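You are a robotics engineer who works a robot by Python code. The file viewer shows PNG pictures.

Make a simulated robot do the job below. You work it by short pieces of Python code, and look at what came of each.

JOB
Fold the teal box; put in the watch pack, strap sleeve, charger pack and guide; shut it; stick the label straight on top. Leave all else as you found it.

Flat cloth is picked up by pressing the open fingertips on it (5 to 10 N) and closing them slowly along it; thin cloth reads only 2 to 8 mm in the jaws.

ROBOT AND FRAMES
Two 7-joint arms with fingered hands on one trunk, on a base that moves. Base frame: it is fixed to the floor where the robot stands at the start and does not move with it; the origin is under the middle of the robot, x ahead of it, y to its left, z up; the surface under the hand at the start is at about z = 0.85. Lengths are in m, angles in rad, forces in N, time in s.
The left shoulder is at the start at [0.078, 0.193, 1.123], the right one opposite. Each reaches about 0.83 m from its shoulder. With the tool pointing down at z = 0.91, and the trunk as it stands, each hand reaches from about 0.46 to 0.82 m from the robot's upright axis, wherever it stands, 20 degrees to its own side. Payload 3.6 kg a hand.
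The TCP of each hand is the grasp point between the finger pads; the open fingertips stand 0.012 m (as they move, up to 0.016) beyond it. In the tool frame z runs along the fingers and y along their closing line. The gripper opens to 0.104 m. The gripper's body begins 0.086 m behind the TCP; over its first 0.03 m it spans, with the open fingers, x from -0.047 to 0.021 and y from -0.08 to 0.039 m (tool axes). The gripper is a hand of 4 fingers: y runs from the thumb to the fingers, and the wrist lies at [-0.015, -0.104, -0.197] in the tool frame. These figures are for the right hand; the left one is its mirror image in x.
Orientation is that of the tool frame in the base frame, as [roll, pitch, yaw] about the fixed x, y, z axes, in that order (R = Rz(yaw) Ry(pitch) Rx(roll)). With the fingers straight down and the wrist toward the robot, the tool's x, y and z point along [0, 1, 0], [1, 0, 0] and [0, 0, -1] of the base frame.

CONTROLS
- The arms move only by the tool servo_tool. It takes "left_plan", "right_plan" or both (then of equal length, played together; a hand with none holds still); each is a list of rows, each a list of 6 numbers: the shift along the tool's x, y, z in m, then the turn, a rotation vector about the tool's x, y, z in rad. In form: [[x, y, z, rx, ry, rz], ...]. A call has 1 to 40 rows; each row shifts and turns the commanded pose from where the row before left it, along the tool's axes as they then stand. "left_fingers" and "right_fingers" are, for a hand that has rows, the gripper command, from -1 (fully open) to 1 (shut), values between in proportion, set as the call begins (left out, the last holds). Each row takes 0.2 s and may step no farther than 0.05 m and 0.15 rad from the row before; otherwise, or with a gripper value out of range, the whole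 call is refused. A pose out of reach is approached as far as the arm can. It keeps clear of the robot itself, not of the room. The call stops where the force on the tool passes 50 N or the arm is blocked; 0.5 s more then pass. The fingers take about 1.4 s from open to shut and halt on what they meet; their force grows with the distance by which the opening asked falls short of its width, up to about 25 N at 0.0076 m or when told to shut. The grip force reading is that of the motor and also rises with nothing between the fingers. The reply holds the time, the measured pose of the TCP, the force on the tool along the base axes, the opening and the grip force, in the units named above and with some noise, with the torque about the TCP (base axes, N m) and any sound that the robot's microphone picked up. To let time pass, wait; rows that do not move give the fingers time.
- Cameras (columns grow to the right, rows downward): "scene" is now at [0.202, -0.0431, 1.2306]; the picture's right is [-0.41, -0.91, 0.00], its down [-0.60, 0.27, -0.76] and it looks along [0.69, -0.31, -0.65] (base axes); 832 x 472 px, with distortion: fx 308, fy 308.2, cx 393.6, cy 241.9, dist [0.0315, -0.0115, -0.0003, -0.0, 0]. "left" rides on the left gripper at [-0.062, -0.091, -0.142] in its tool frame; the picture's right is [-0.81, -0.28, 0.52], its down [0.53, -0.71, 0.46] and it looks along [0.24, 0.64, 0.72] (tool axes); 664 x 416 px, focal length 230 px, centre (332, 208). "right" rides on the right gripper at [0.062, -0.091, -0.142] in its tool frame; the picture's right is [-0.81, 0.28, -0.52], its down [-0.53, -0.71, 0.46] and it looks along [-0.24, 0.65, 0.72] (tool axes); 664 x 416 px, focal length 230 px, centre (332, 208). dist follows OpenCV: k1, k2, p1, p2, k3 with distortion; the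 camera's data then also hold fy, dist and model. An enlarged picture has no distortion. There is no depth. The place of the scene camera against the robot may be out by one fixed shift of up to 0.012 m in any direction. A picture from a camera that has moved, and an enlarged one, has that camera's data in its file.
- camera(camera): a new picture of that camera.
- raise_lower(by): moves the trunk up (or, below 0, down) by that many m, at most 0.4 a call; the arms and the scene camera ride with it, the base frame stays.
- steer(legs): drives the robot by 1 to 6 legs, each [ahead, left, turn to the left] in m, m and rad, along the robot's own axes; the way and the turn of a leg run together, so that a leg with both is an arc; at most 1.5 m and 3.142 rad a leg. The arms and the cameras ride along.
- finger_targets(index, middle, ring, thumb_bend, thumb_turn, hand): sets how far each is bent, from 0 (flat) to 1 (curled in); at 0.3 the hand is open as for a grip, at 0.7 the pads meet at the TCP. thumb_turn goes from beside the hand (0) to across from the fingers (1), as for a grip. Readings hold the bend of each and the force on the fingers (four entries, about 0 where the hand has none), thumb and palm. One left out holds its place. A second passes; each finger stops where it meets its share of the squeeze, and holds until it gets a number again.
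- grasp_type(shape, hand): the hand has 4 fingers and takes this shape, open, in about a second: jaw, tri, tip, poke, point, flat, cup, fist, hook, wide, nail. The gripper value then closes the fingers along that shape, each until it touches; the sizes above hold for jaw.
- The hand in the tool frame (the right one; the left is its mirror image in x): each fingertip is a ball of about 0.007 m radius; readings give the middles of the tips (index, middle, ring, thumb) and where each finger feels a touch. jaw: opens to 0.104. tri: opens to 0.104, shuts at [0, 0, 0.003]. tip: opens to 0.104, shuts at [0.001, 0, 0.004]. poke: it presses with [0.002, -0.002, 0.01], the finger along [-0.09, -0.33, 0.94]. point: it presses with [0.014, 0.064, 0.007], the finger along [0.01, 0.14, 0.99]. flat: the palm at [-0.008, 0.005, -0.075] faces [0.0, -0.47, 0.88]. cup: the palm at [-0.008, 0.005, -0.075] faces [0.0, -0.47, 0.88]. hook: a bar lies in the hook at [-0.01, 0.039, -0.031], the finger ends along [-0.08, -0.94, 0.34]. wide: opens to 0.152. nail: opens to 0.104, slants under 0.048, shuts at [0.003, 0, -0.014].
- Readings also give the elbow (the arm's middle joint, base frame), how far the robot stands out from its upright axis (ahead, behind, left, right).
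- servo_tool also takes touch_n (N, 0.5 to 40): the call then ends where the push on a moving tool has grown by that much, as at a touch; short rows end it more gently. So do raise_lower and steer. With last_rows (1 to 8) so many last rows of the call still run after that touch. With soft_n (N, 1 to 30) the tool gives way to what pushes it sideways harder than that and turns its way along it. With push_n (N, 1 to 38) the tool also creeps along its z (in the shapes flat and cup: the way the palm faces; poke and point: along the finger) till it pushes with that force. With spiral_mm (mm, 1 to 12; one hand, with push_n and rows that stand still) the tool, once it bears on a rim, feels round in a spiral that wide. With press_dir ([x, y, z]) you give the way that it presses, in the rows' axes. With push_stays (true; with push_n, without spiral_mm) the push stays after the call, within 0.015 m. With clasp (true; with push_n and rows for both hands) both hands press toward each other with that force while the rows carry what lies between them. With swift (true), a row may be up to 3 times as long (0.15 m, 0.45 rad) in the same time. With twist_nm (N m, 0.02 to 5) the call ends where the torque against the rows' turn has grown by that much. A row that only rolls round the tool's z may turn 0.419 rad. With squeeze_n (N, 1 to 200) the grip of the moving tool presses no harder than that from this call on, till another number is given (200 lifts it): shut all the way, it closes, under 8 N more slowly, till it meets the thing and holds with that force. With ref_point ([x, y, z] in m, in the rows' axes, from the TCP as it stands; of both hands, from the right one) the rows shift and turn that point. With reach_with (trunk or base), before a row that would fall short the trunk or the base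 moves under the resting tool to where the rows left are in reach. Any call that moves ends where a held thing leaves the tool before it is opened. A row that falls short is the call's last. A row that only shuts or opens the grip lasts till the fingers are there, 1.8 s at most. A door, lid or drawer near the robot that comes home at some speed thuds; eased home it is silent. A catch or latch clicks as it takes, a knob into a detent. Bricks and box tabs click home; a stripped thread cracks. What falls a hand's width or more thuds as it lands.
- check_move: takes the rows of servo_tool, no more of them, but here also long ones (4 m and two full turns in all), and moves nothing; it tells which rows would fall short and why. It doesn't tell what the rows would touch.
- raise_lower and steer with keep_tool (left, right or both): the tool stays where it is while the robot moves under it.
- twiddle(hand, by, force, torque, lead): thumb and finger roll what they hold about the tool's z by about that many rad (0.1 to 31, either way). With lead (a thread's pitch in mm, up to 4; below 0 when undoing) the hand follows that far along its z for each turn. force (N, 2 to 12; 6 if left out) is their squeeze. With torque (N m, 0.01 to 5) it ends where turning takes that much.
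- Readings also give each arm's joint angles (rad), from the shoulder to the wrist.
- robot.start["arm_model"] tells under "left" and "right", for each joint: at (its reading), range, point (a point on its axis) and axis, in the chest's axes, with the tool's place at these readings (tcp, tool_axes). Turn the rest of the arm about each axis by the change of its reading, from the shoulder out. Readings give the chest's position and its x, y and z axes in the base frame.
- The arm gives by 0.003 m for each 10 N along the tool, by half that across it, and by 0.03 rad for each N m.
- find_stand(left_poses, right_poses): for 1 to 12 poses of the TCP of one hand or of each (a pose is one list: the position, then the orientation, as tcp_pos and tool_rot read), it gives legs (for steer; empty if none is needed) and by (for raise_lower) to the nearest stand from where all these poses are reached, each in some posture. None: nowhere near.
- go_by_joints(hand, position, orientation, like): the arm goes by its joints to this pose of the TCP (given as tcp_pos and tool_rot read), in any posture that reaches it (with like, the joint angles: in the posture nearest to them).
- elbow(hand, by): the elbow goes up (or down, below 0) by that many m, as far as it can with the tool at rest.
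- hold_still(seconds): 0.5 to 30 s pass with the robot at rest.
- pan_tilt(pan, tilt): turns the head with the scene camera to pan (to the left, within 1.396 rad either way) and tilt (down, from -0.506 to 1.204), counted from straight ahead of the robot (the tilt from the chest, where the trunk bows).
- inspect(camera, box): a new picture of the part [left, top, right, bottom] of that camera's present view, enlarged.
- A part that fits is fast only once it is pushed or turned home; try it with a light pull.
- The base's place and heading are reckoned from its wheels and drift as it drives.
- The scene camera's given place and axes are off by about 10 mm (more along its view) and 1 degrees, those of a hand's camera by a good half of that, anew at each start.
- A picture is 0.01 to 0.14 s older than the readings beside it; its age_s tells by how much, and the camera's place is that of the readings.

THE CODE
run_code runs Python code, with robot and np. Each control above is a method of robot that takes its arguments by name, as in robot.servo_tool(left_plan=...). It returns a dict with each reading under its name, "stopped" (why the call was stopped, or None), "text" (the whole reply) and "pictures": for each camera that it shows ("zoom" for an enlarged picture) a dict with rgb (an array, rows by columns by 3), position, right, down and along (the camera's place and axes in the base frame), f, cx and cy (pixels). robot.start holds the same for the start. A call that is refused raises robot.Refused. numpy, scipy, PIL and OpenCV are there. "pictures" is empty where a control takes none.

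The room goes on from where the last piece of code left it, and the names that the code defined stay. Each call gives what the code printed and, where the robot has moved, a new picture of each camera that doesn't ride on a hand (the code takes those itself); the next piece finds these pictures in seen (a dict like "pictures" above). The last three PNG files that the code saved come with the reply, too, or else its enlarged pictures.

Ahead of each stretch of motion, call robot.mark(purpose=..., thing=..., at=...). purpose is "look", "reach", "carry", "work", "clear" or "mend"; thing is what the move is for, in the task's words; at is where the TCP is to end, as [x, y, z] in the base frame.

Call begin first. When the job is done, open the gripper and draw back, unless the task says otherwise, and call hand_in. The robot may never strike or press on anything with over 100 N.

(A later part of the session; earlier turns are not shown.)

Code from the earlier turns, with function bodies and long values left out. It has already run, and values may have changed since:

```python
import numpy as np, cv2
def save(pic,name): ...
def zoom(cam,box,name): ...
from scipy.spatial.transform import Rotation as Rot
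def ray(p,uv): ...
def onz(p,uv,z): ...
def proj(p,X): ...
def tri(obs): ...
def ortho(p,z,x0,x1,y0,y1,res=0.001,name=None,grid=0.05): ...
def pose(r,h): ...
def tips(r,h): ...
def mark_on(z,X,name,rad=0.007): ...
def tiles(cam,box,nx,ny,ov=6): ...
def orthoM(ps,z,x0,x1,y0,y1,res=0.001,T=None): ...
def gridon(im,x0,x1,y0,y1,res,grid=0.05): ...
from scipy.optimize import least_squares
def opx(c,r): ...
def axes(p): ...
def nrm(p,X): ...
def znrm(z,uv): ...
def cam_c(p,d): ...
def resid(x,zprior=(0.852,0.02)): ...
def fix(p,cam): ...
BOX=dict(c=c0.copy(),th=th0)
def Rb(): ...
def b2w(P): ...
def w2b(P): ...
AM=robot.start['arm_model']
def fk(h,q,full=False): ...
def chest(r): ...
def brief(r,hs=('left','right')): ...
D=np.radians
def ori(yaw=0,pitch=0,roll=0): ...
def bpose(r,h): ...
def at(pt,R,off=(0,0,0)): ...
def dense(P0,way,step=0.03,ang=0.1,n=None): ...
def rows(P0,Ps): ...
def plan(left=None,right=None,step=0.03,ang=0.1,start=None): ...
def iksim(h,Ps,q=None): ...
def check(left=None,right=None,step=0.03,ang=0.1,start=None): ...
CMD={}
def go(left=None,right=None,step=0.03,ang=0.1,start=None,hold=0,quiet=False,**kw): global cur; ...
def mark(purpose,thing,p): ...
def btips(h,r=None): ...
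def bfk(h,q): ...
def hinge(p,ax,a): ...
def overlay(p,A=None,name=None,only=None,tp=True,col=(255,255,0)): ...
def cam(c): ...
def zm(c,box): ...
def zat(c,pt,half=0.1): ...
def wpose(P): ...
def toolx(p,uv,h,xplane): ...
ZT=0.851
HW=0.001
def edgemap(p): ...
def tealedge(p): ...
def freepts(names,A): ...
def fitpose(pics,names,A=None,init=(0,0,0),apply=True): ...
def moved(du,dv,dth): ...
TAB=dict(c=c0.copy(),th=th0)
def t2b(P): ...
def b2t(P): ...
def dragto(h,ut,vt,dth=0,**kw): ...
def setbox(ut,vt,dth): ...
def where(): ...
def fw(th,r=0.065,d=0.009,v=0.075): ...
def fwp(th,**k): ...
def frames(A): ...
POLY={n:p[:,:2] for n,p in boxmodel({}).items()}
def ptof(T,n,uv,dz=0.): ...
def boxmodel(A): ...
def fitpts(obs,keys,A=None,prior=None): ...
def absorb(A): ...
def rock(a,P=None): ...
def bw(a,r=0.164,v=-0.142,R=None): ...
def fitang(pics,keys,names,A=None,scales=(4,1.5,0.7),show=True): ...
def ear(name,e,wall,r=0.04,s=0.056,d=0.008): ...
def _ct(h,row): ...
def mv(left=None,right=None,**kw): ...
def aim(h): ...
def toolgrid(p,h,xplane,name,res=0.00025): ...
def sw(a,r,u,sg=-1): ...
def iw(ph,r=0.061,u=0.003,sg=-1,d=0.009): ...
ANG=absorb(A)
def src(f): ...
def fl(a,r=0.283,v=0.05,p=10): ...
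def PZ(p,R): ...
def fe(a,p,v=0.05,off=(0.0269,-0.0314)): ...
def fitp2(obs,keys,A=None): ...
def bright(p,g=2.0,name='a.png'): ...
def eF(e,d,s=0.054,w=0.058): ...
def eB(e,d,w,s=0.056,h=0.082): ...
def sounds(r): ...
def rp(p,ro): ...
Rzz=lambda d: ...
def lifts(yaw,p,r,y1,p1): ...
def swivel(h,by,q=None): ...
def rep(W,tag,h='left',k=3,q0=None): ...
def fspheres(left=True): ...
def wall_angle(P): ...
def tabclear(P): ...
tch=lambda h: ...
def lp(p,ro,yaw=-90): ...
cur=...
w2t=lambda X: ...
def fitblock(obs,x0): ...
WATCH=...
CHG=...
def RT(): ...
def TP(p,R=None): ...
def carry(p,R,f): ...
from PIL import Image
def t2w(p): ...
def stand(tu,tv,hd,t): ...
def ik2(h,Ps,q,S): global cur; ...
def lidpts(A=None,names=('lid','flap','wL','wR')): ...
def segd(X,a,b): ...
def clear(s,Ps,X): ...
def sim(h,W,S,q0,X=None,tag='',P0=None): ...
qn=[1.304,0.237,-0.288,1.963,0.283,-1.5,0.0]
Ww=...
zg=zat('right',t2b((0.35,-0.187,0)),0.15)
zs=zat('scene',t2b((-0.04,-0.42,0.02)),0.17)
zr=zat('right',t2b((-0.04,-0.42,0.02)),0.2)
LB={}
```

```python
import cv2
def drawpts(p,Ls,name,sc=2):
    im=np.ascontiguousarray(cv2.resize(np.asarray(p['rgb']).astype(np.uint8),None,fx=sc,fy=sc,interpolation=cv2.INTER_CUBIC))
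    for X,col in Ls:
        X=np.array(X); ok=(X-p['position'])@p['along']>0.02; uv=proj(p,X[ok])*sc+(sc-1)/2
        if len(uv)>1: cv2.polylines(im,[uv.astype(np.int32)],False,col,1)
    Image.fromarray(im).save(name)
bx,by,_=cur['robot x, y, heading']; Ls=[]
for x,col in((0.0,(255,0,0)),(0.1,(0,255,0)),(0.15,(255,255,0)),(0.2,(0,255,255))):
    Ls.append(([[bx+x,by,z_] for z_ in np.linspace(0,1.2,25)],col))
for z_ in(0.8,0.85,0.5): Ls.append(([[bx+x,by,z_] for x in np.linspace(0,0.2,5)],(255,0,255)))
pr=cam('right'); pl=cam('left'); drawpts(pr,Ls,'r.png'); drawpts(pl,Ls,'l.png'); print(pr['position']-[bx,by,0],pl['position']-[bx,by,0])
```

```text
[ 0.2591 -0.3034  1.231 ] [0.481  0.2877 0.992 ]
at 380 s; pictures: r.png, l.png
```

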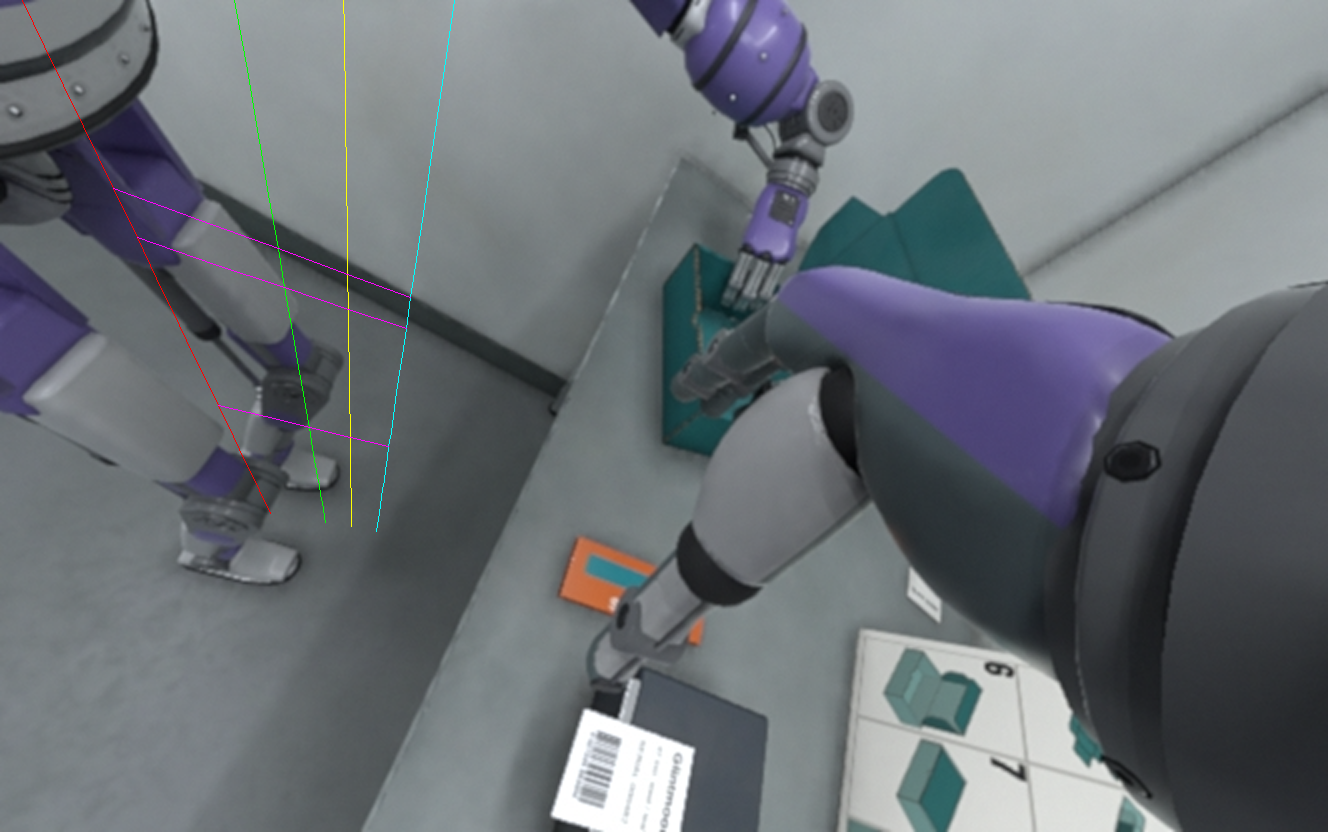

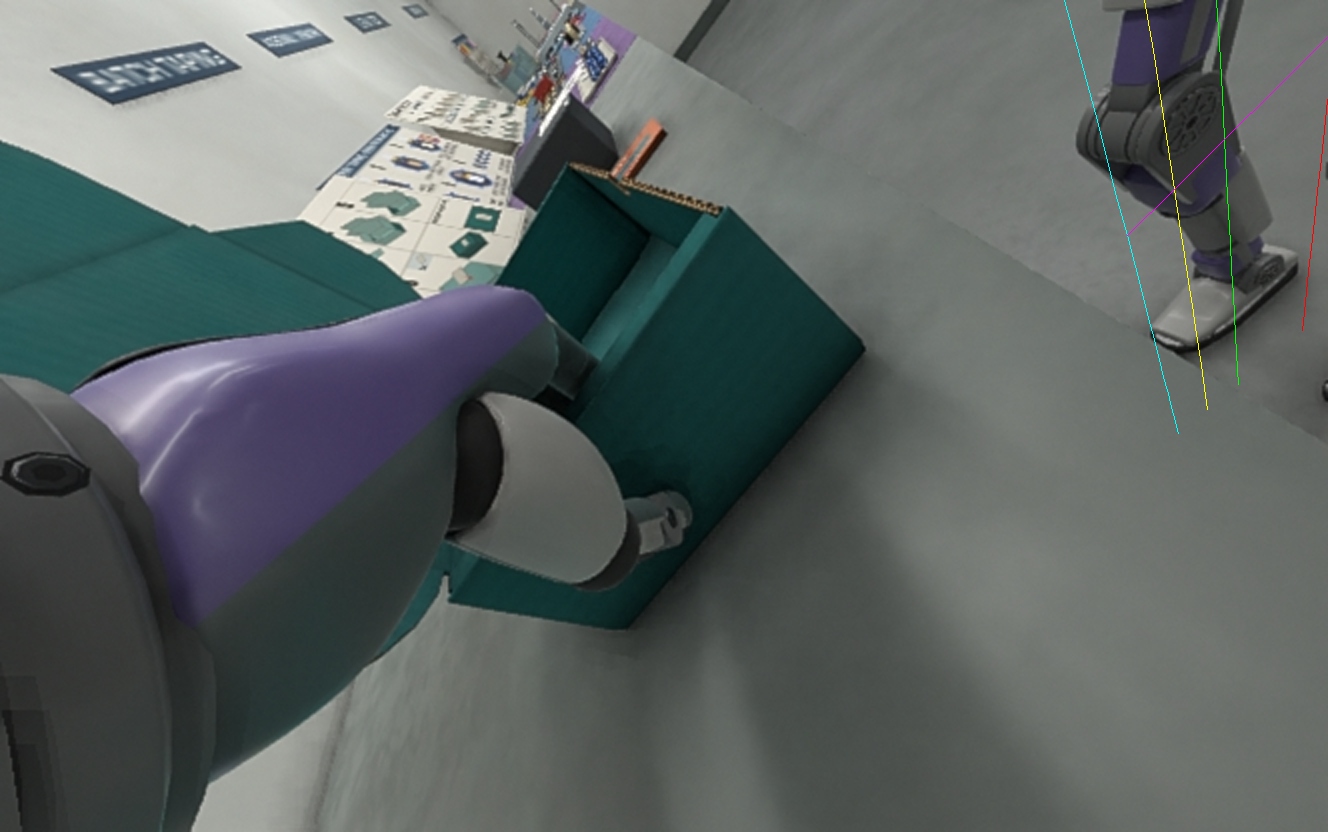

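```python
def sym(a,b):
    o1,d1=ray(pr,np.array(a)/2); o2,d2=ray(pr,np.array(b)/2); o1=o1-[bx,by,0]; o2=(o2-[bx,by,0])*[1,-1,1]; d2=d2*[1,-1,1]
    t=np.linalg.lstsq(np.c_[d1,-d2],o2-o1,rcond=None)[0]; return np.round(o1+d1*t[0],3),np.round(o2+d2*t[1],3)
print('thigh top outer',sym((220,205),(32,397)));print('thigh top inner',sym((178,245),(102,337)));print('knee',sym((335,375),(265,500)));print('toe',sym((338,472),(300,565)))
for a in((157,40),(150,70),(130,100)):
    o,d=ray(pr,np.array(a)/2); o=o-[bx,by,0]; n=np.array([d[1],-d[0]]); n/=np.linalg.norm(n); t=-(o[:2]@d[:2])/(d[:2]@d[:2]); print('waist ray passes axis at',round(abs(o[:2]@n),3),np.round(o+d*t,3))
```

```text
thigh top outer (array([-0.012,  0.125,  0.728]), array([-0.018,  0.125,  0.731]))
thigh top inner (array([-0.017,  0.058,  0.727]), array([-0.014,  0.058,  0.726]))
knee (array([0.094, 0.103, 0.475]), array([0.089, 0.103, 0.477]))
toe (array([0.089, 0.101, 0.043]), array([0.095, 0.101, 0.043]))
waist ray passes axis at 0.048 [0.04  0.027 0.967]
waist ray passes axis at 0.041 [0.034 0.023 0.946]
waist ray passes axis at 0.027 [0.021 0.016 0.922]
at 380 s; pictures: none, as the robot has not moved
```

```python
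GD=np.array([0.347,-0.190,-13.3,0.06,0.085,0.005])
import copy
BOX0=copy.deepcopy(BOX)
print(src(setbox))
qr=[1.304,0.237,-0.288,1.963,-0.283,-1.5,0.0]
print(np.round(cur['right_joint angles'],2), AM['right']['range'])
def trial(bx_,st):
    BOX['c']=t2w((bx_[0],bx_[1],0))[:2]; BOX['th']=TAB['th']+D(bx_[2]); S=stand(*st); print('== box',bx_,'stand',st)
    try:
        sim('left',[TP((0.0,0.25,0.13),ori(-12,0,10)),TP((0.3136,0.2478,0.08),ori(-12,0,10)),TP((0.3136,0.2478,0.01),ori(-12,0,10))],S,qn,tag=' watch')
        sim('left',[TP((0.19,0.254,0.08),ori(44,0,0)),TP((0.19,0.254,0.008),ori(44,0,0))],S,qn,tag=' chg')
        sim('left',[PZ((-0.005,0.055,0.12),ori(0,0)),PZ((-0.005,0.055,0.012),ori(0,0))],S,qn,tag=' placeL')
        sim('right',[TP((0.347,-0.19,0.08),ori(-13,0,0)),TP((0.347,-0.19,0.008),ori(-13,0,0))],S,qr,tag=' guide')
        sim('right',[PZ((-0.005,-0.047,0.12),ori(0,0)),PZ((-0.005,-0.047,0.018),ori(0,0))],S,qr,tag=' placeR')
    finally: BOX.update(copy.deepcopy(BOX0))
trial((-0.0206,-0.061,14.4),(-0.32,-0.12,0,0.15))
trial((0.0,-0.05,0),(-0.32,-0.12,0,0.15))
trial((0.0,-0.05,0),(-0.32,-0.15,0,0.12))
```

```text
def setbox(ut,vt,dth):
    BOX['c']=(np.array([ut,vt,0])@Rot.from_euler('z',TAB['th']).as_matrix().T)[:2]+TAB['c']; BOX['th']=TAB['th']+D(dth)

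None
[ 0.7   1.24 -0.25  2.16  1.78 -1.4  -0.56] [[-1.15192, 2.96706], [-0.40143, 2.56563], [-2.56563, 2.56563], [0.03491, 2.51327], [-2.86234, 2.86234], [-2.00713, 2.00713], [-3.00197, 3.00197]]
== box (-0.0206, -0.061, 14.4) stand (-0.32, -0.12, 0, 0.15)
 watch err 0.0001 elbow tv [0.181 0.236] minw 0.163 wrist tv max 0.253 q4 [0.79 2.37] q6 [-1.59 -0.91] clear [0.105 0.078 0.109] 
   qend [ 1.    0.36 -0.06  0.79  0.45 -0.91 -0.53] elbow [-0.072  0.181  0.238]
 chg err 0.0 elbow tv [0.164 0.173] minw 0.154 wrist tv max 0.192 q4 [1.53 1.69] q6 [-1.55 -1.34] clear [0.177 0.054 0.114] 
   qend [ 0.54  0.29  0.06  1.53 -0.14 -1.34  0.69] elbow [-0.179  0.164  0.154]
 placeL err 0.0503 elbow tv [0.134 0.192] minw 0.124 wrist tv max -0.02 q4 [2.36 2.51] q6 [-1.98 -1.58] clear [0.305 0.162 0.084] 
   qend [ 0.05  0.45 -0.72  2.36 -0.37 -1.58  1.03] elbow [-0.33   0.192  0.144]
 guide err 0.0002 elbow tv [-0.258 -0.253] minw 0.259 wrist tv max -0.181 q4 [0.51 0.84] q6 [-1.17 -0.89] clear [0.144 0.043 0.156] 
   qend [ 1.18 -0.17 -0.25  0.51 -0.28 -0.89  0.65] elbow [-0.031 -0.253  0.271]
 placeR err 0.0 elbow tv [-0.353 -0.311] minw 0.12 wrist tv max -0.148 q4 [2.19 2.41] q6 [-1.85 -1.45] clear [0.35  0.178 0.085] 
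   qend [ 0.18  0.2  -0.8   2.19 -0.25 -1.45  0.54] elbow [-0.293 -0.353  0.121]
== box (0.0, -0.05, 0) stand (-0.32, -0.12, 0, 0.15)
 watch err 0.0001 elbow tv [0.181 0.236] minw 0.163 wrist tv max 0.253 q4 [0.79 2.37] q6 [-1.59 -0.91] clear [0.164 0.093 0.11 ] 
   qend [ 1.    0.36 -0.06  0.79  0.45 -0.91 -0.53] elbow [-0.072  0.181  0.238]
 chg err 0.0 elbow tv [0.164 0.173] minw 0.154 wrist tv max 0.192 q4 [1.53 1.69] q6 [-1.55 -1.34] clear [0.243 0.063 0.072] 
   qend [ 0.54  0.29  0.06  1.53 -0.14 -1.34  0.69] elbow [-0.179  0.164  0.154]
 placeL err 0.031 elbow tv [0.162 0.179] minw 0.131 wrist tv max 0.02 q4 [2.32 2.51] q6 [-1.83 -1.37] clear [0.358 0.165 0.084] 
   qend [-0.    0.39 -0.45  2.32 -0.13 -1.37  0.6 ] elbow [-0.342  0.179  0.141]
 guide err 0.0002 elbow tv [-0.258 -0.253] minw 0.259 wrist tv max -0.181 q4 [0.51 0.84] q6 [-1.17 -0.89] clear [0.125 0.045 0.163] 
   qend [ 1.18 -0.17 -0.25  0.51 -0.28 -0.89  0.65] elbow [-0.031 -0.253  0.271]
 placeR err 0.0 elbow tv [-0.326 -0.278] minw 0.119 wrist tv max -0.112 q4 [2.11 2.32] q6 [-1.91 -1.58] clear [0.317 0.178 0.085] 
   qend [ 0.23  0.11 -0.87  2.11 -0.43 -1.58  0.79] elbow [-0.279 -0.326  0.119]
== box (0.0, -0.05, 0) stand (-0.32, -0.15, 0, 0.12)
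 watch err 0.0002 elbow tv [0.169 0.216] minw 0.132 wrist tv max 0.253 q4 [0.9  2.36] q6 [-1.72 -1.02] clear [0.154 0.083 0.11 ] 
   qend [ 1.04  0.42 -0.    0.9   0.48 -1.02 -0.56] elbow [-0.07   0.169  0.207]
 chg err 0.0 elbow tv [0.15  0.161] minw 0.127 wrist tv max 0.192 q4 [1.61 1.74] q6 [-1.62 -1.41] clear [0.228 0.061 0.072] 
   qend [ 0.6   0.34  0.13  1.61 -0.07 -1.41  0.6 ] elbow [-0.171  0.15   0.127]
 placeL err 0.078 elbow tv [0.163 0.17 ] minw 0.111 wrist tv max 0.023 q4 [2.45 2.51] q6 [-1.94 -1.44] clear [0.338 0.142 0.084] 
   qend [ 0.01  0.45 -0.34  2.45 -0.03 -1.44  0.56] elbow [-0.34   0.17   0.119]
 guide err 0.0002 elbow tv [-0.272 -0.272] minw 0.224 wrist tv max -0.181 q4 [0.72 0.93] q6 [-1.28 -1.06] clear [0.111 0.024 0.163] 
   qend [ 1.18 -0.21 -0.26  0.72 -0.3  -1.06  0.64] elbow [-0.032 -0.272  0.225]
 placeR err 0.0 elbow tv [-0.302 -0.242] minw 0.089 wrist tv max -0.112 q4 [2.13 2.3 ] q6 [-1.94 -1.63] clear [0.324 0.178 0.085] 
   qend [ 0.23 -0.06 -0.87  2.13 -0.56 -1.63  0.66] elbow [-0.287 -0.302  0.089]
at 380 s; pictures: none, as the robot has not moved
```

```python
CMD['left']=CMD.get('left'); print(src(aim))
a=bpose(cur,'left'); print(np.round(a[0],3)); 
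try: print(np.round(aim('left')[0],3),np.round(aim('right')[0],3),np.round(bpose(cur,'right')[0],3))
except Exception as e: print(e)
W=[(a[0]+[-0.012,-0.002,0.085],a[1]),TP((-0.065,0.15,0.15),ori(-40,0,3)),TP((-0.05,0.25,0.14),ori(0,0,5))]
s=sim('left',W,cur,cur['left_joint angles'],tag='out',P0=a); check(left=W)
```

```text
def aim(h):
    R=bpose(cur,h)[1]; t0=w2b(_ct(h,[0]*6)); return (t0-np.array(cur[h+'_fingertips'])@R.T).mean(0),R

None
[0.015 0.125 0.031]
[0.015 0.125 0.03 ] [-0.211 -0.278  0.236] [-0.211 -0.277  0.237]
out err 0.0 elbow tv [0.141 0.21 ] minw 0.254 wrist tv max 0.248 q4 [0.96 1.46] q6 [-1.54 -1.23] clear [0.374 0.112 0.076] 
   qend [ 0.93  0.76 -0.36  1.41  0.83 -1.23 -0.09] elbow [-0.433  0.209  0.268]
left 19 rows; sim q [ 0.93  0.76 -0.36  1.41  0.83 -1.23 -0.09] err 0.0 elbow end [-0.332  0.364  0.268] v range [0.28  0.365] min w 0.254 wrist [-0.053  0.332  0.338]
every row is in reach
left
at 380 s; pictures: scene
```

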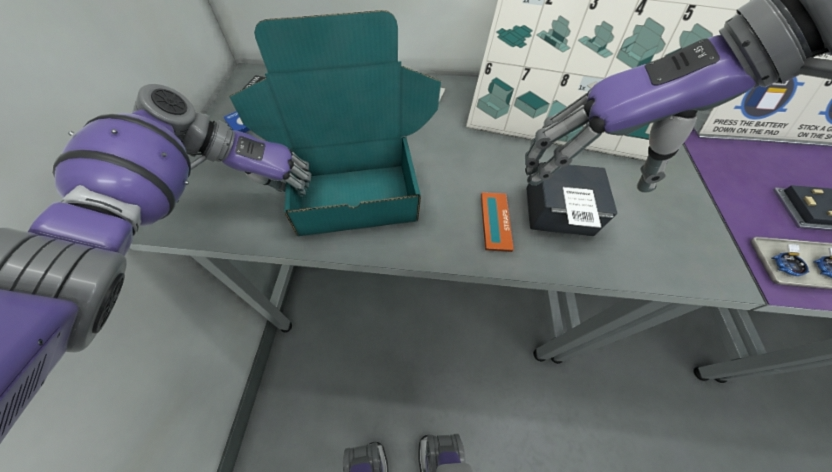

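```python
def handpts(h,g=0.06):
    "spheres (x,y,z,r) of the hand in the tool frame; g: half distance of the tips"
    S=[]
    for x in(0.006,-0.011,-0.028):
        for a,b in(((x,g,0.003),(x,0.04+0.42*g,-0.04)),((x,0.04+0.42*g,-0.04),(x,0.028,-0.085))):
            for k in np.linspace(0,1,4): S.append([*(np.array(a)*(1-k)+np.array(b)*k),0.009])
    for a,b,r_ in(((0,-g,0.002),(0,-0.03-0.45*g,-0.045),0.010),((0,-0.03-0.45*g,-0.045),(0,-0.06,-0.1),0.017)):
        for k in np.linspace(0,1,4): S.append([*(np.array(a)*(1-k)+np.array(b)*k),r_])
    for k in np.linspace(0,1,4): S.append([-0.012,0.005*(1-k)-0.075*k,-0.095*(1-k)-0.165*k,0.034])
    S+= [[0.062,-0.091,-0.142,0.025],[-0.015,-0.104,-0.197,0.048]]
    S=np.array(S)
    if h=='left': S[:,0]*=-1
    return S
def hclear(h,Ps,X,g=0.06):
    S=handpts(h,g); out=[]
    for p,R in Ps:
        Q=p+S[:,:3]@R.T; out.append((np.linalg.norm(Q[:,None]-X[None],axis=2)-S[:,3:4]).min())
    return np.array(out)
W=[(a[0]+[-0.015,-0.002,0.085],a[1]),TP((-0.085,0.16,0.135),ori(-55,0,3)),TP((-0.085,0.225,0.14),ori(-20,0,5)),TP((-0.05,0.25,0.14),ori(0,0,5))]
s=sim('left',W,cur,cur['left_joint angles'],tag='out',P0=a); check(left=W)
print(np.round(hclear('left',dense(a,W),lidpts()),3))
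```

```text
out err 0.0001 elbow tv [0.141 0.223] minw 0.253 wrist tv max 0.259 q4 [0.96 1.51] q6 [-1.54 -1.23] clear [0.375 0.112 0.077] 
   qend [ 0.93  0.76 -0.36  1.41  0.83 -1.23 -0.09] elbow [-0.433  0.209  0.268]
left 21 rows; sim q [ 0.93  0.76 -0.36  1.41  0.83 -1.23 -0.09] err 0.0001 elbow end [-0.332  0.364  0.268] v range [0.28  0.385] min w 0.253 wrist [-0.053  0.332  0.338]
every row is in reach
left 
[0.04  0.046 0.055 0.053 0.05  0.044 0.044 0.038 0.03  0.027 0.025 0.029 0.037 0.043 0.048 0.056 0.066 0.072 0.081 0.092 0.102]
at 380 s; pictures: scene
```

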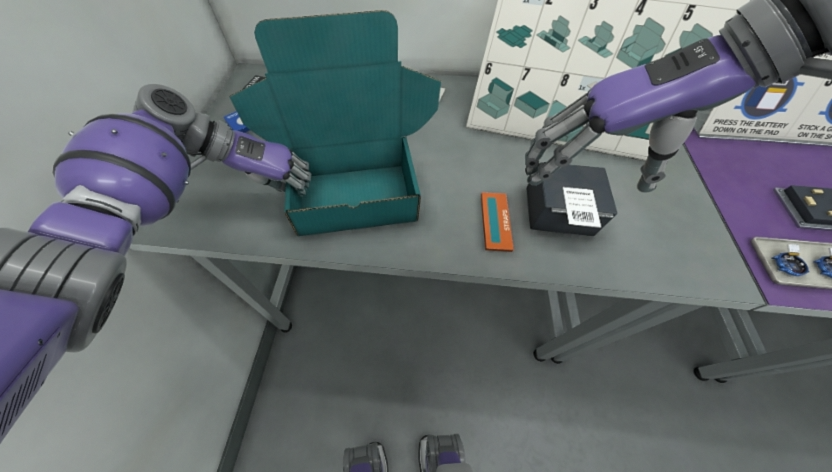

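```python
def here():
    x,y,h=cur['robot x, y, heading']; return np.round(np.r_[w2t([x,y,ZT])[:2],np.degrees(h-TAB['th'])],3)
def drive(tu,tv,hd,**kw):
    global cur
    x,y,h=cur['robot x, y, heading']; B=t2w((tu,tv,0))[:2]; th=TAB['th']+D(hd)-h
    d=Rot.from_euler('z',-(h+th/2)).as_matrix()[:2,:2]@(B-[x,y])/np.sinc(th/2/np.pi)
    cur=robot.steer(legs=[[float(d[0]),float(d[1]),float(th)]],**kw); print('stand',here(),'stopped',cur['stopped'],sounds(cur)); return cur
def tp(h): 
    p,R=bpose(cur,h); R=RT().T@R; return np.round(b2t(p),4),np.round(np.degrees(np.arctan2(R[1,1],R[0,1])),1),'elbow',np.round(w2t(cur[h+'_elbow']),3)
mark('clear','teal box',W[-1][0]); a0=aim('left'); r=mv(left=[a0,a0]+W,left_fingers=-1); print(tp('left'),tp('right'))
```

```text
left tcp(b) [0.0484 0.31   0.1419] F(b) [-0.9 -0.3  0.1] gap 0.0981 ff [0.1, 0.0, 0.0, 0.1, 0.1, 0.1] elbow(b) [-0.333  0.364  0.264] q [0.922, 0.747, -0.335, 1.421, 0.812, -1.25, -0.094]
(array([-0.0507,  0.2511,  0.1419]), np.float64(0.2), 'elbow', array([-0.433,  0.208,  0.264])) (array([-0.1554, -0.3824,  0.2366]), np.float64(85.2), 'elbow', array([-0.341, -0.677,  0.349]))
at 391 s; pictures: scene
```

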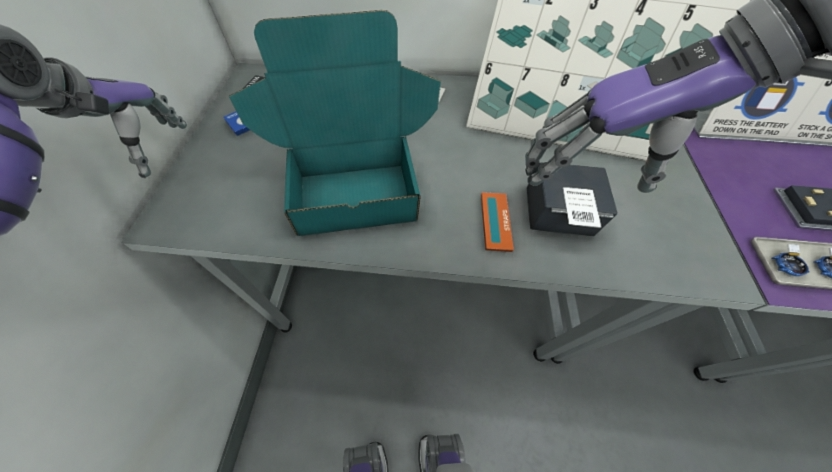

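```python
def ride(h,st):
    "pose of the tool (box frame) after riding to the stand st"
    x,y,hh=cur['robot x, y, heading']; p,R=bpose(cur,h); Rz=Rot.from_euler('z',TAB['th']+D(st[2])-hh).as_matrix(); B=t2w((st[0],st[1],0)); B[2]=0
    return w2b(B+Rz@(b2w(p)-[x,y,0])),Rb().T@Rz@Rb()@R
RW=ori(WATCH[2],0,5)
PW=at(t2b((WATCH[0],WATCH[1],0.0135)),RT()@RW,(0.006,0,0))
for st in[(-0.33,-0.13,0,0.15),(-0.32,-0.12,0,0.15),(-0.33,-0.11,-3,0.15)]:
    S=stand(*st); P0=ride('left',st); print(st,np.round(b2t(P0[0]),3),np.round(b2t(ride('right',st)[0]),3),'hand clear R',np.round(hclear('right',[ride('right',st)],lidpts()),3))
    s=sim('left',[P0,(PW[0]+[0,0,0.06],PW[1]),PW],S,cur['left_joint angles'],tag=' watch')
```

```text
(-0.33, -0.13, 0, 0.15) [0.247 0.231 0.142] [ 0.012 -0.367  0.237] hand clear R [0.104]
 watch err 0.0002 elbow tv [0.191 0.268] minw 0.264 wrist tv max 0.262 q4 [0.56 1.42] q6 [-1.25 -0.81] clear [0.125 0.102 0.227] 
   qend [ 1.15  0.46 -0.4   0.56  0.85 -0.81 -0.55] elbow [-0.063  0.191  0.276]
(-0.32, -0.12, 0, 0.15) [0.257 0.241 0.142] [ 0.022 -0.357  0.237] hand clear R [0.093]
 watch err 0.0001 elbow tv [0.211 0.278] minw 0.259 wrist tv max 0.262 q4 [0.73 1.42] q6 [-1.25 -0.85] clear [0.131 0.108 0.239] 
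   qend [ 1.07  0.5  -0.41  0.73  0.81 -0.85 -0.44] elbow [-0.071  0.211  0.259]
(-0.33, -0.11, -3, 0.15) [0.265 0.221 0.142] [-0.    -0.364  0.237] hand clear R [0.107]
 watch err 0.0001 elbow tv [0.219 0.277] minw 0.257 wrist tv max 0.262 q4 [0.77 1.42] q6 [-1.25 -0.85] clear [0.137 0.113 0.237] 
   qend [ 1.03  0.54 -0.39  0.77  0.8  -0.85 -0.4 ] elbow [-0.073  0.219  0.257]
at 391 s; pictures: none, as the robot has not moved
```

```python
st=(-0.33,-0.12,-1.5,0.15); mark('reach','watch pack',ride('left',st)[0]); r=drive(*st[:3]); print(tp('left'),tp('right'))
def blockL(x,col=(255,255,0)):
    a=D(x[2]); Rm=np.array([[np.cos(a),-np.sin(a)],[np.sin(a),np.cos(a)]]); out=[]
    for hh in(x[5],0):
        out.append(([t2w([*(x[:2]+Rm@np.array([sx*x[3]/2,sy*x[4]/2])),hh]) for sx,sy in((1,1),(1,-1),(-1,-1),(-1,1),(1,1))],col if hh else (255,0,0)))
    return out
zw=zat('scene',t2b((0.26,0.24,0)),0.14); zl=zat('left',t2b((0.26,0.25,0)),0.17)
save(zw,'s.png'); save(zl,'l.png'); drawpts(zl,blockL(WATCH)+blockL(CHG),'lo.png',1)
```

```text
[]
stand [-0.331 -0.118 -1.384] stopped None None
(array([0.2585, 0.2274, 0.1405]), np.float64(-13.3), 'elbow', array([-0.126,  0.274,  0.265])) (array([ 0.0086, -0.3641,  0.237 ]), np.float64(71.8), 'elbow', array([-0.237, -0.608,  0.347]))
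at 393 s; pictures: scene, s.png, l.png, lo.png
```

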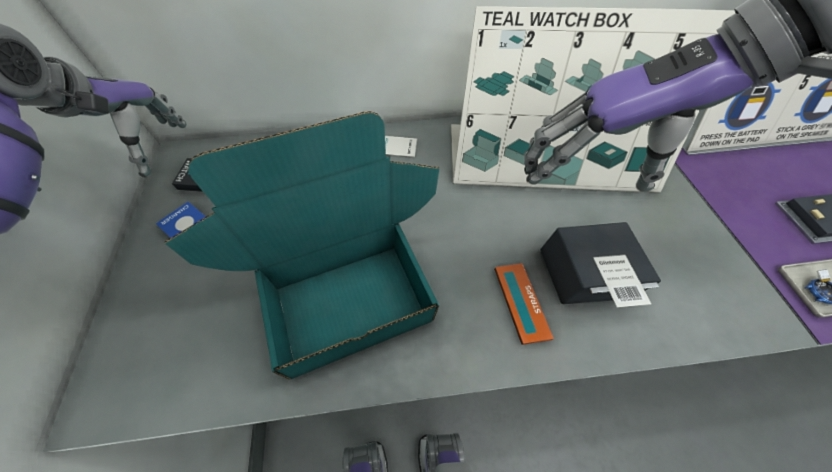

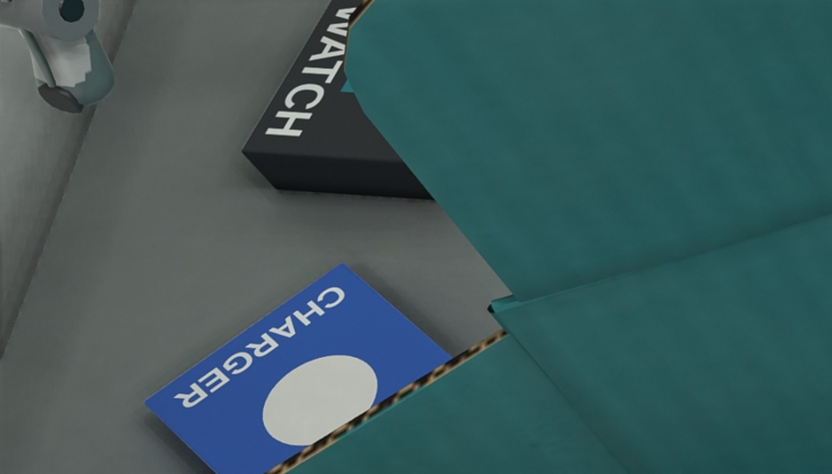

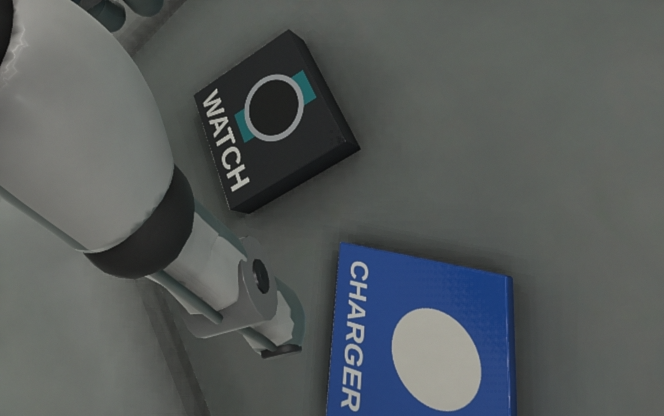

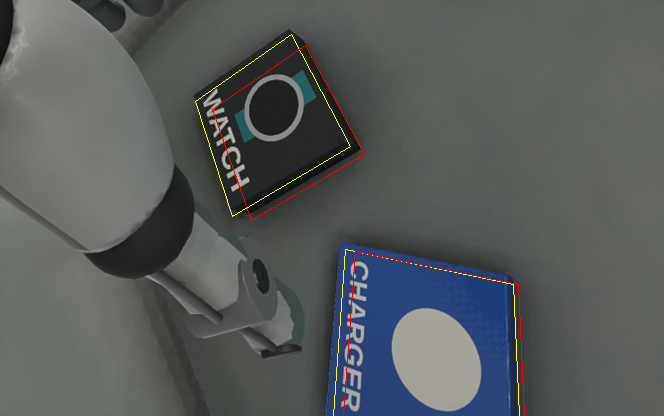

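```python
def redrift(pics,names=('F','flap','wR','wL')):
    "the box has not moved: shift both frames by the drift that the pictures show"
    A=dict(ANG);A.update(du=0,dv=0,yaw=0);A=fitang(pics,['du','dv','yaw'],list(names),A)
    c0,t0=BOX['c'].copy(),BOX['th']; absorb(A); d=BOX['th']-t0; R2=Rot.from_euler('z',d).as_matrix()[:2,:2]
    TAB['c']=BOX['c']+R2@(TAB['c']-c0); TAB['th']+=d
z=zat('scene',(0.03,0,0.12),0.3); pr=cam('right'); pl=cam('left'); redrift([z,pr,pl]); overlay(z,ANG,'o.png')
def fitxy(obs,x0):
    x0=np.array(x0,float)
    def pt(x,c):
        a=D(x[2]); l=np.array([c[0]*x0[3]/2,c[1]*x0[4]/2]); return t2w([x[0]+np.cos(a)*l[0]-np.sin(a)*l[1],x[1]+np.sin(a)*l[0]+np.cos(a)*l[1],c[2]*x0[5]+x[3]])
    def res(x): return np.r_[np.concatenate([(proj(p,pt(x,c))[0]-px)*((pt(x,c)-p['position'])@p['along'])/p['f']*1000 for p,c,px in obs]),x[3]*200]
    s=least_squares(res,np.r_[x0[:3],0],x_scale=[.001,.001,1,.001]); print(np.round(s.x,4),'res',np.round(s.fun,1)); return np.r_[s.x[:3],x0[3:]]
oW=[(zl,(1,1,1),(193,96)),(zl,(1,-1,1),(290,30)),(zl,(-1,-1,1),(347,141)),(zl,(-1,1,1),(229,209)),(zl,(-1,-1,0),(360,150)),(zl,(-1,1,0),(247,214))]
W1=fitxy(oW,WATCH); W2=fitblock(oW+[(zw,(-1,1,1),(242,152)),(zw,(-1,1,0),(277,189))],WATCH)
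C1=fitxy([(zl,(1,1,1),(341,243)),(zl,(1,-1,1),(506,275)),(zw,(1,1,1),(343,263)),(zw,(-1,1,1),(144,403))],CHG)
print(here(),tp('left'))
```

```text
{'du': 3.4, 'dv': 0.8, 'yaw': -0.4} inliers 135 of 525
[  0.3114   0.2478 -12.7775   0.0008] res [ 0.2 -0.2 -0.2 -0.1 -0.4  0.4  0.1  0.4  0.2 -0.3  0.2 -0.1  0.2]
[  0.3117   0.248  -12.7442   0.0733   0.075    0.0186] res [ 0.2 -0.  -0.  -0.  -0.3  0.3  0.   0.4  0.3 -0.4  0.2 -0.1  0.1 -0.2 -0.2 -0.3]
[  0.1877   0.2541 -45.3823   0.001 ] res [-0.3 -0.   0.1  0.1 -0.1 -0.   0.2  0.   0.2]
[-0.333 -0.122 -0.965] (array([0.2533, 0.2278, 0.1405]), np.float64(-12.9), 'elbow', array([-0.131,  0.271,  0.265]))
at 393 s; pictures: o.png
```

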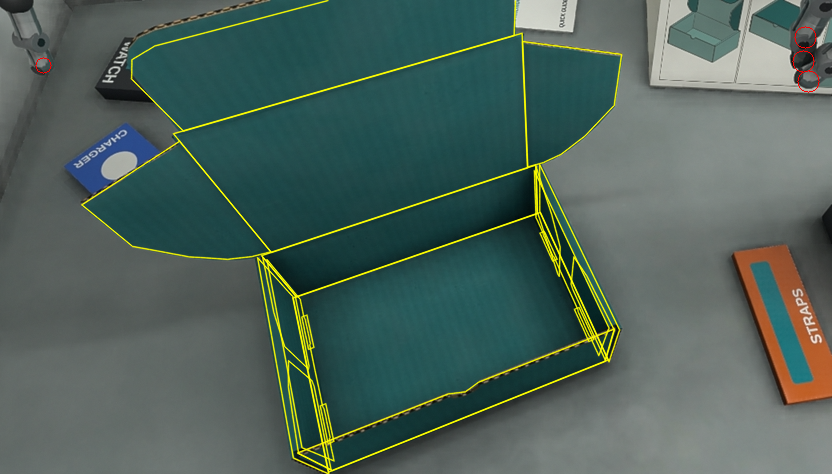

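```python
WATCH=W2; CHG=C1
RW=ori(WATCH[2],0,4); PW=at(t2b((WATCH[0],WATCH[1],0.0125)),RT()@RW,(0.004,0,0))
def gv(gap): return 1-2*gap/0.104
mark('reach','watch pack',PW[0]); r=mv(left=[(PW[0]+[0,0,0.06],PW[1]),(PW[0]+[0,0,0.03],PW[1]),(PW[0]+[0,0,0.012],PW[1]),PW],left_fingers=gv(0.095)); print(tp('left'),np.round([b2t(x) for x in btips('left')],4))
pl=cam('left'); drawpts(pl,blockL(WATCH),'l.png')
```

```text
left tcp(b) [0.3969 0.2128 0.0123] F(b) [0.  0.2 0. ] gap 0.0962 ff [0.0, 0.0, 0.0, 0.0, 0.0, 0.0] elbow(b) [0.022 0.263 0.27 ] q [1.121, 0.483, -0.38, 0.602, 0.862, -0.831, -0.55]
(array([0.311 , 0.2436, 0.0123]), np.float64(-13.2), 'elbow', array([-0.065,  0.199,  0.27 ])) [[0.3634 0.2253 0.0074]
 [0.3675 0.2416 0.0091]
 [0.3708 0.2569 0.0144]
 [0.258  0.2566 0.0095]]
at 394 s; pictures: scene, l.png
```

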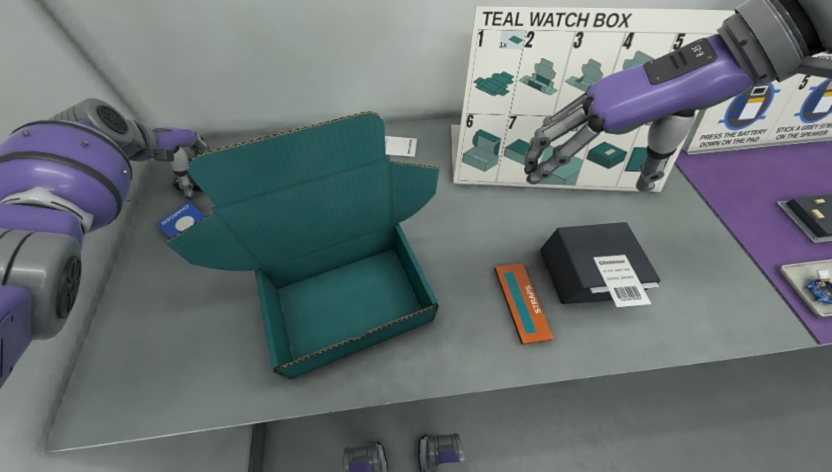

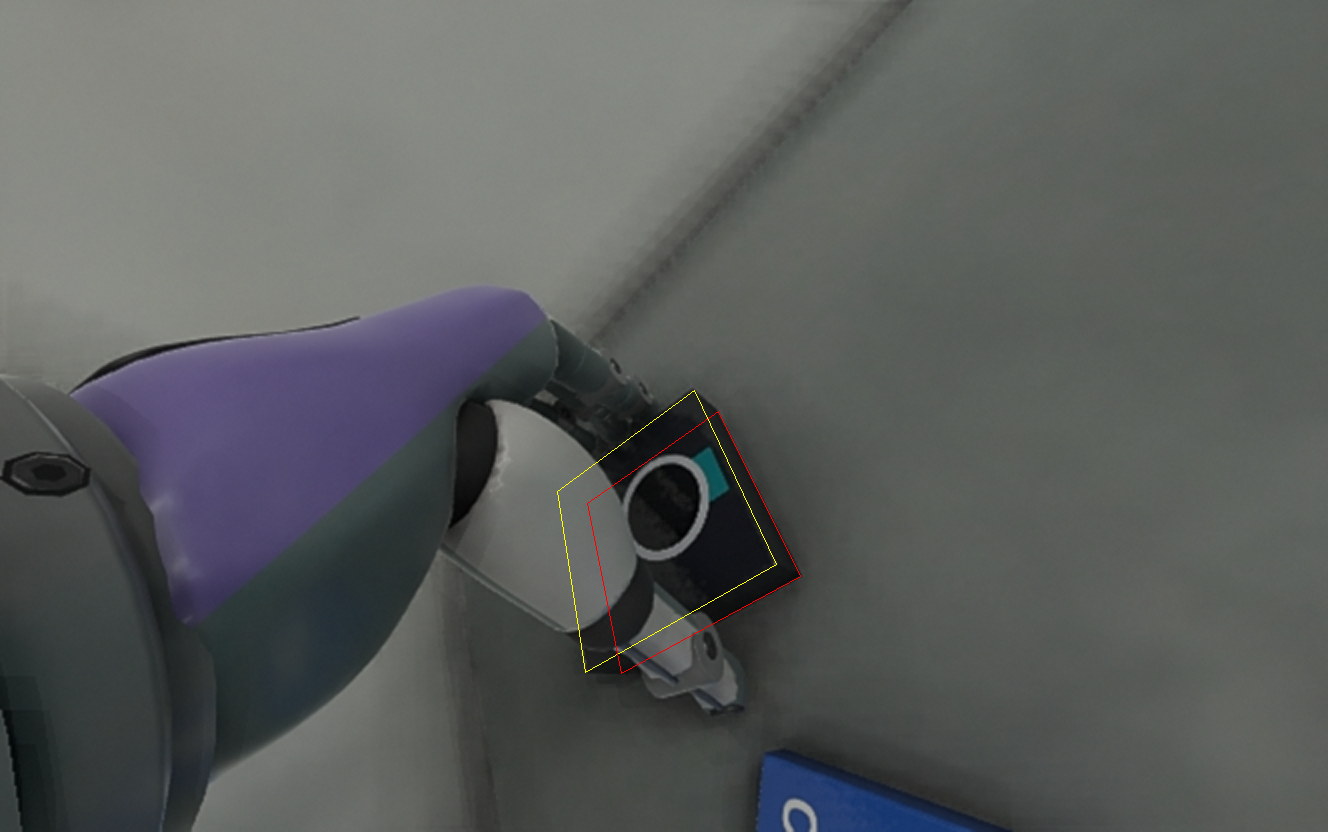

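```python
mark('reach','watch pack',PW[0]); cur=robot.servo_tool(left_plan=[[0.]*6],left_fingers=1,squeeze_n=12); brief(cur,['left']); print(cur['left_fingertips'],tch('left'))
pl=cam('left'); drawpts(pl,blockL(WATCH),'l.png')
```

```text
left tcp(b) [0.3965 0.2131 0.0118] F(b) [0.4 0.7 0.3] gap 0.074 ff [0.7, 0.0, 0.0, 0.1, 0.6, 0.0] elbow(b) [0.022 0.263 0.27 ] q [1.119, 0.483, -0.38, 0.606, 0.86, -0.831, -0.548]
[[-0.0059, 0.0421, 0.0045], [0.011, 0.0426, 0.0041], [0.0271, 0.0421, -0.0006], [-0.001, -0.0463, 0.0024]] [[-0.005, 0.037, 0.005], None, None, [-0.0005, -0.0394, 0.0029]]
at 396 s; pictures: scene, l.png
```

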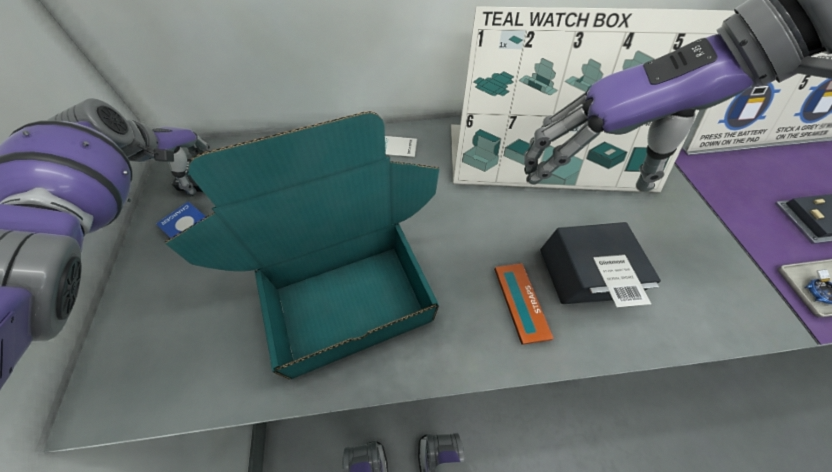

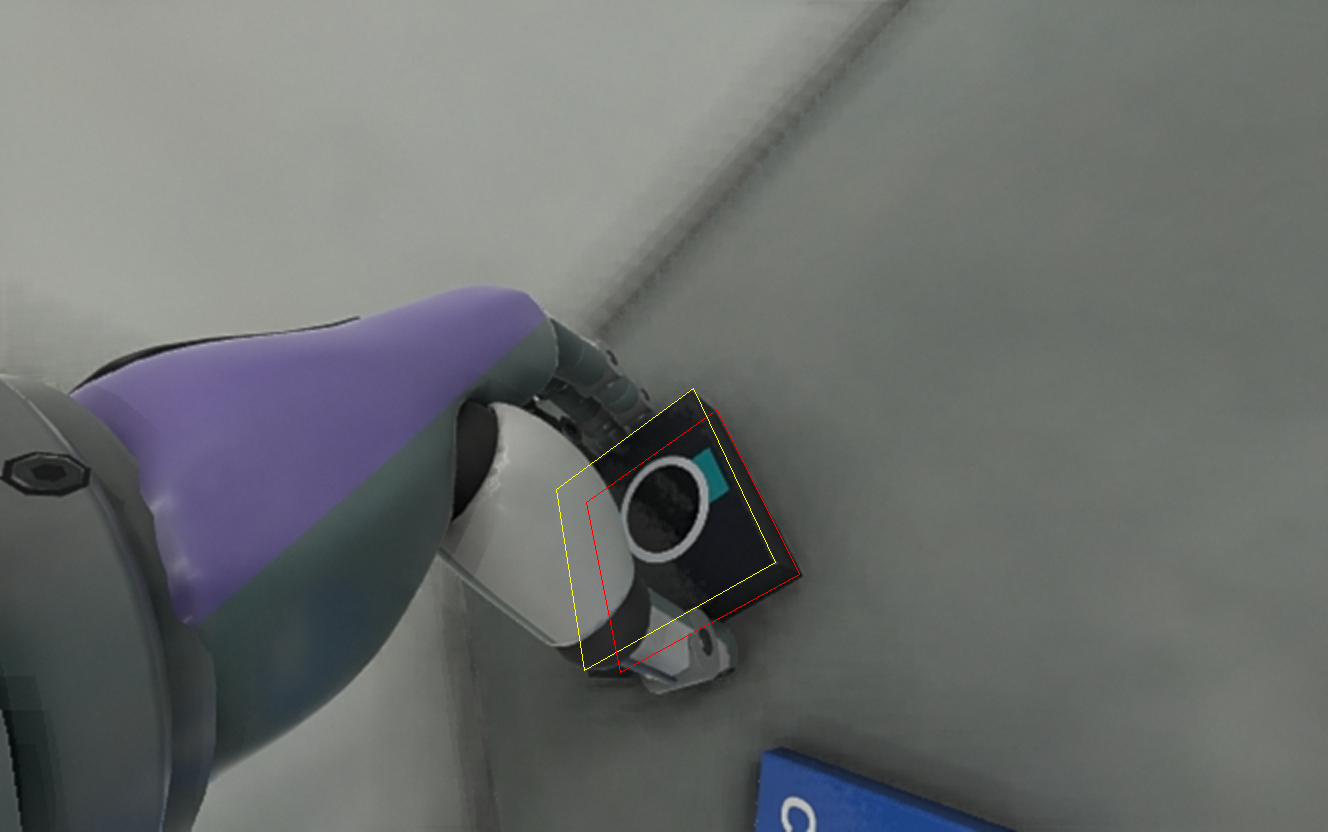

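```python
r=robot.camera(camera='left'); print({k:r[k] for k in r if k.startswith('left_') and k not in('left_joint angles',)},r['time_s'])
```

```text
Traceback (most recent call last):
  File "code183", line 1, in <module>
    r=robot.camera(camera='left'); print({k:r[k] for k in r if k.startswith('left_') and k not in('left_joint angles',)},r['time_s'])
                                                                                                                         ~^^^^^^^^^^
KeyError: 'time_s'
at 396 s; pictures: none, as the robot has not moved
```

```python
a0=aim('left'); up=TP((0.262,0.232,0.125),RW)
mark('carry','watch pack',up[0]); r=mv(left=[a0,(a0[0]+[0,0,0.006],a0[1]),(a0[0]+[0,0,0.025],a0[1])]); print(cur['left_fingertips'],tch('left'))
if not r['stopped'] and cur['left_finger forces'][4]>4 and cur['left_finger_gap']>0.06:
    r=mv(left=[(a0[0]+[-0.01,0,0.07],a0[1]),up])
pl=cam('left'); save(pl,'l.png')
```

```text
left tcp(b) [0.3971 0.212  0.0364] F(b) [ 1.1 -0.  -1.2] gap 0.0716 ff [6.1, 3.4, 1.2, 0.0, 10.8, 0.1] elbow(b) [0.018 0.278 0.269] q [1.098, 0.524, -0.384, 0.74, 0.834, -0.911, -0.461]
[[-0.0059, 0.0421, 0.0045], [0.0113, 0.0415, 0.0039], [0.0271, 0.0421, -0.0006], [-0.0012, -0.0429, 0.0026]] [[-0.0062, 0.0367, 0.0043], [0.0104, 0.0368, 0.0045], [0.0271, 0.0358, 0.0005], [0.0007, -0.0388, 0.0032]]
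left tcp(b) [0.3469 0.2122 0.1237] F(b) [-0.2  0.1 -1. ] gap 0.0718 ff [6.0, 3.4, 1.3, 0.0, 10.7, 0.0] elbow(b) [-0.02   0.34   0.263] q [0.93, 0.712, -0.326, 1.332, 0.805, -1.206, -0.14]
at 398 s; pictures: scene, l.png
```

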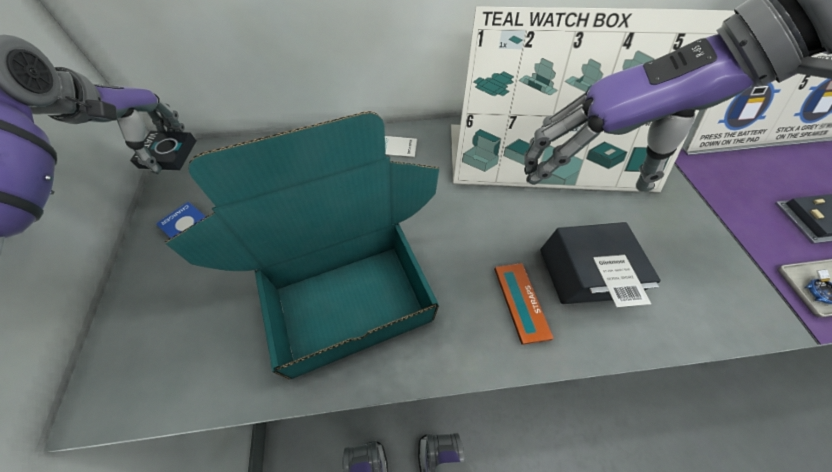

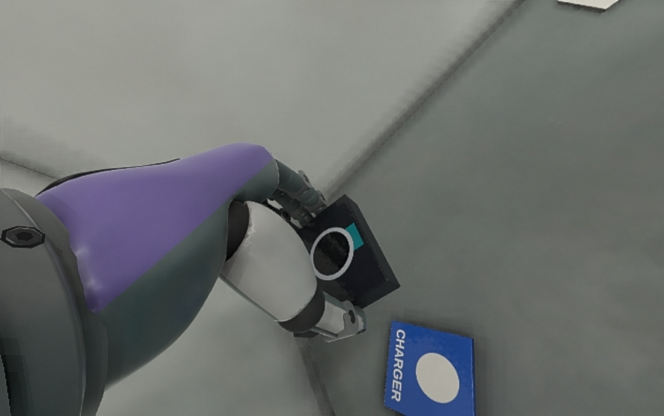

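```python
zl=zat('left',t2b((0.19,0.254,0)),0.12); save(zl,'l.png')
zg=zat('scene',t2b((0.347,-0.19,0)),0.12); drawpts(zg,blockL(GD),'g.png',1)
zg2=zat('right',t2b((0.347,-0.19,0)),0.15); drawpts(zg2,blockL(GD),'g2.png',1)
```

```text
at 398 s; pictures: l.png, g.png, g2.png
```

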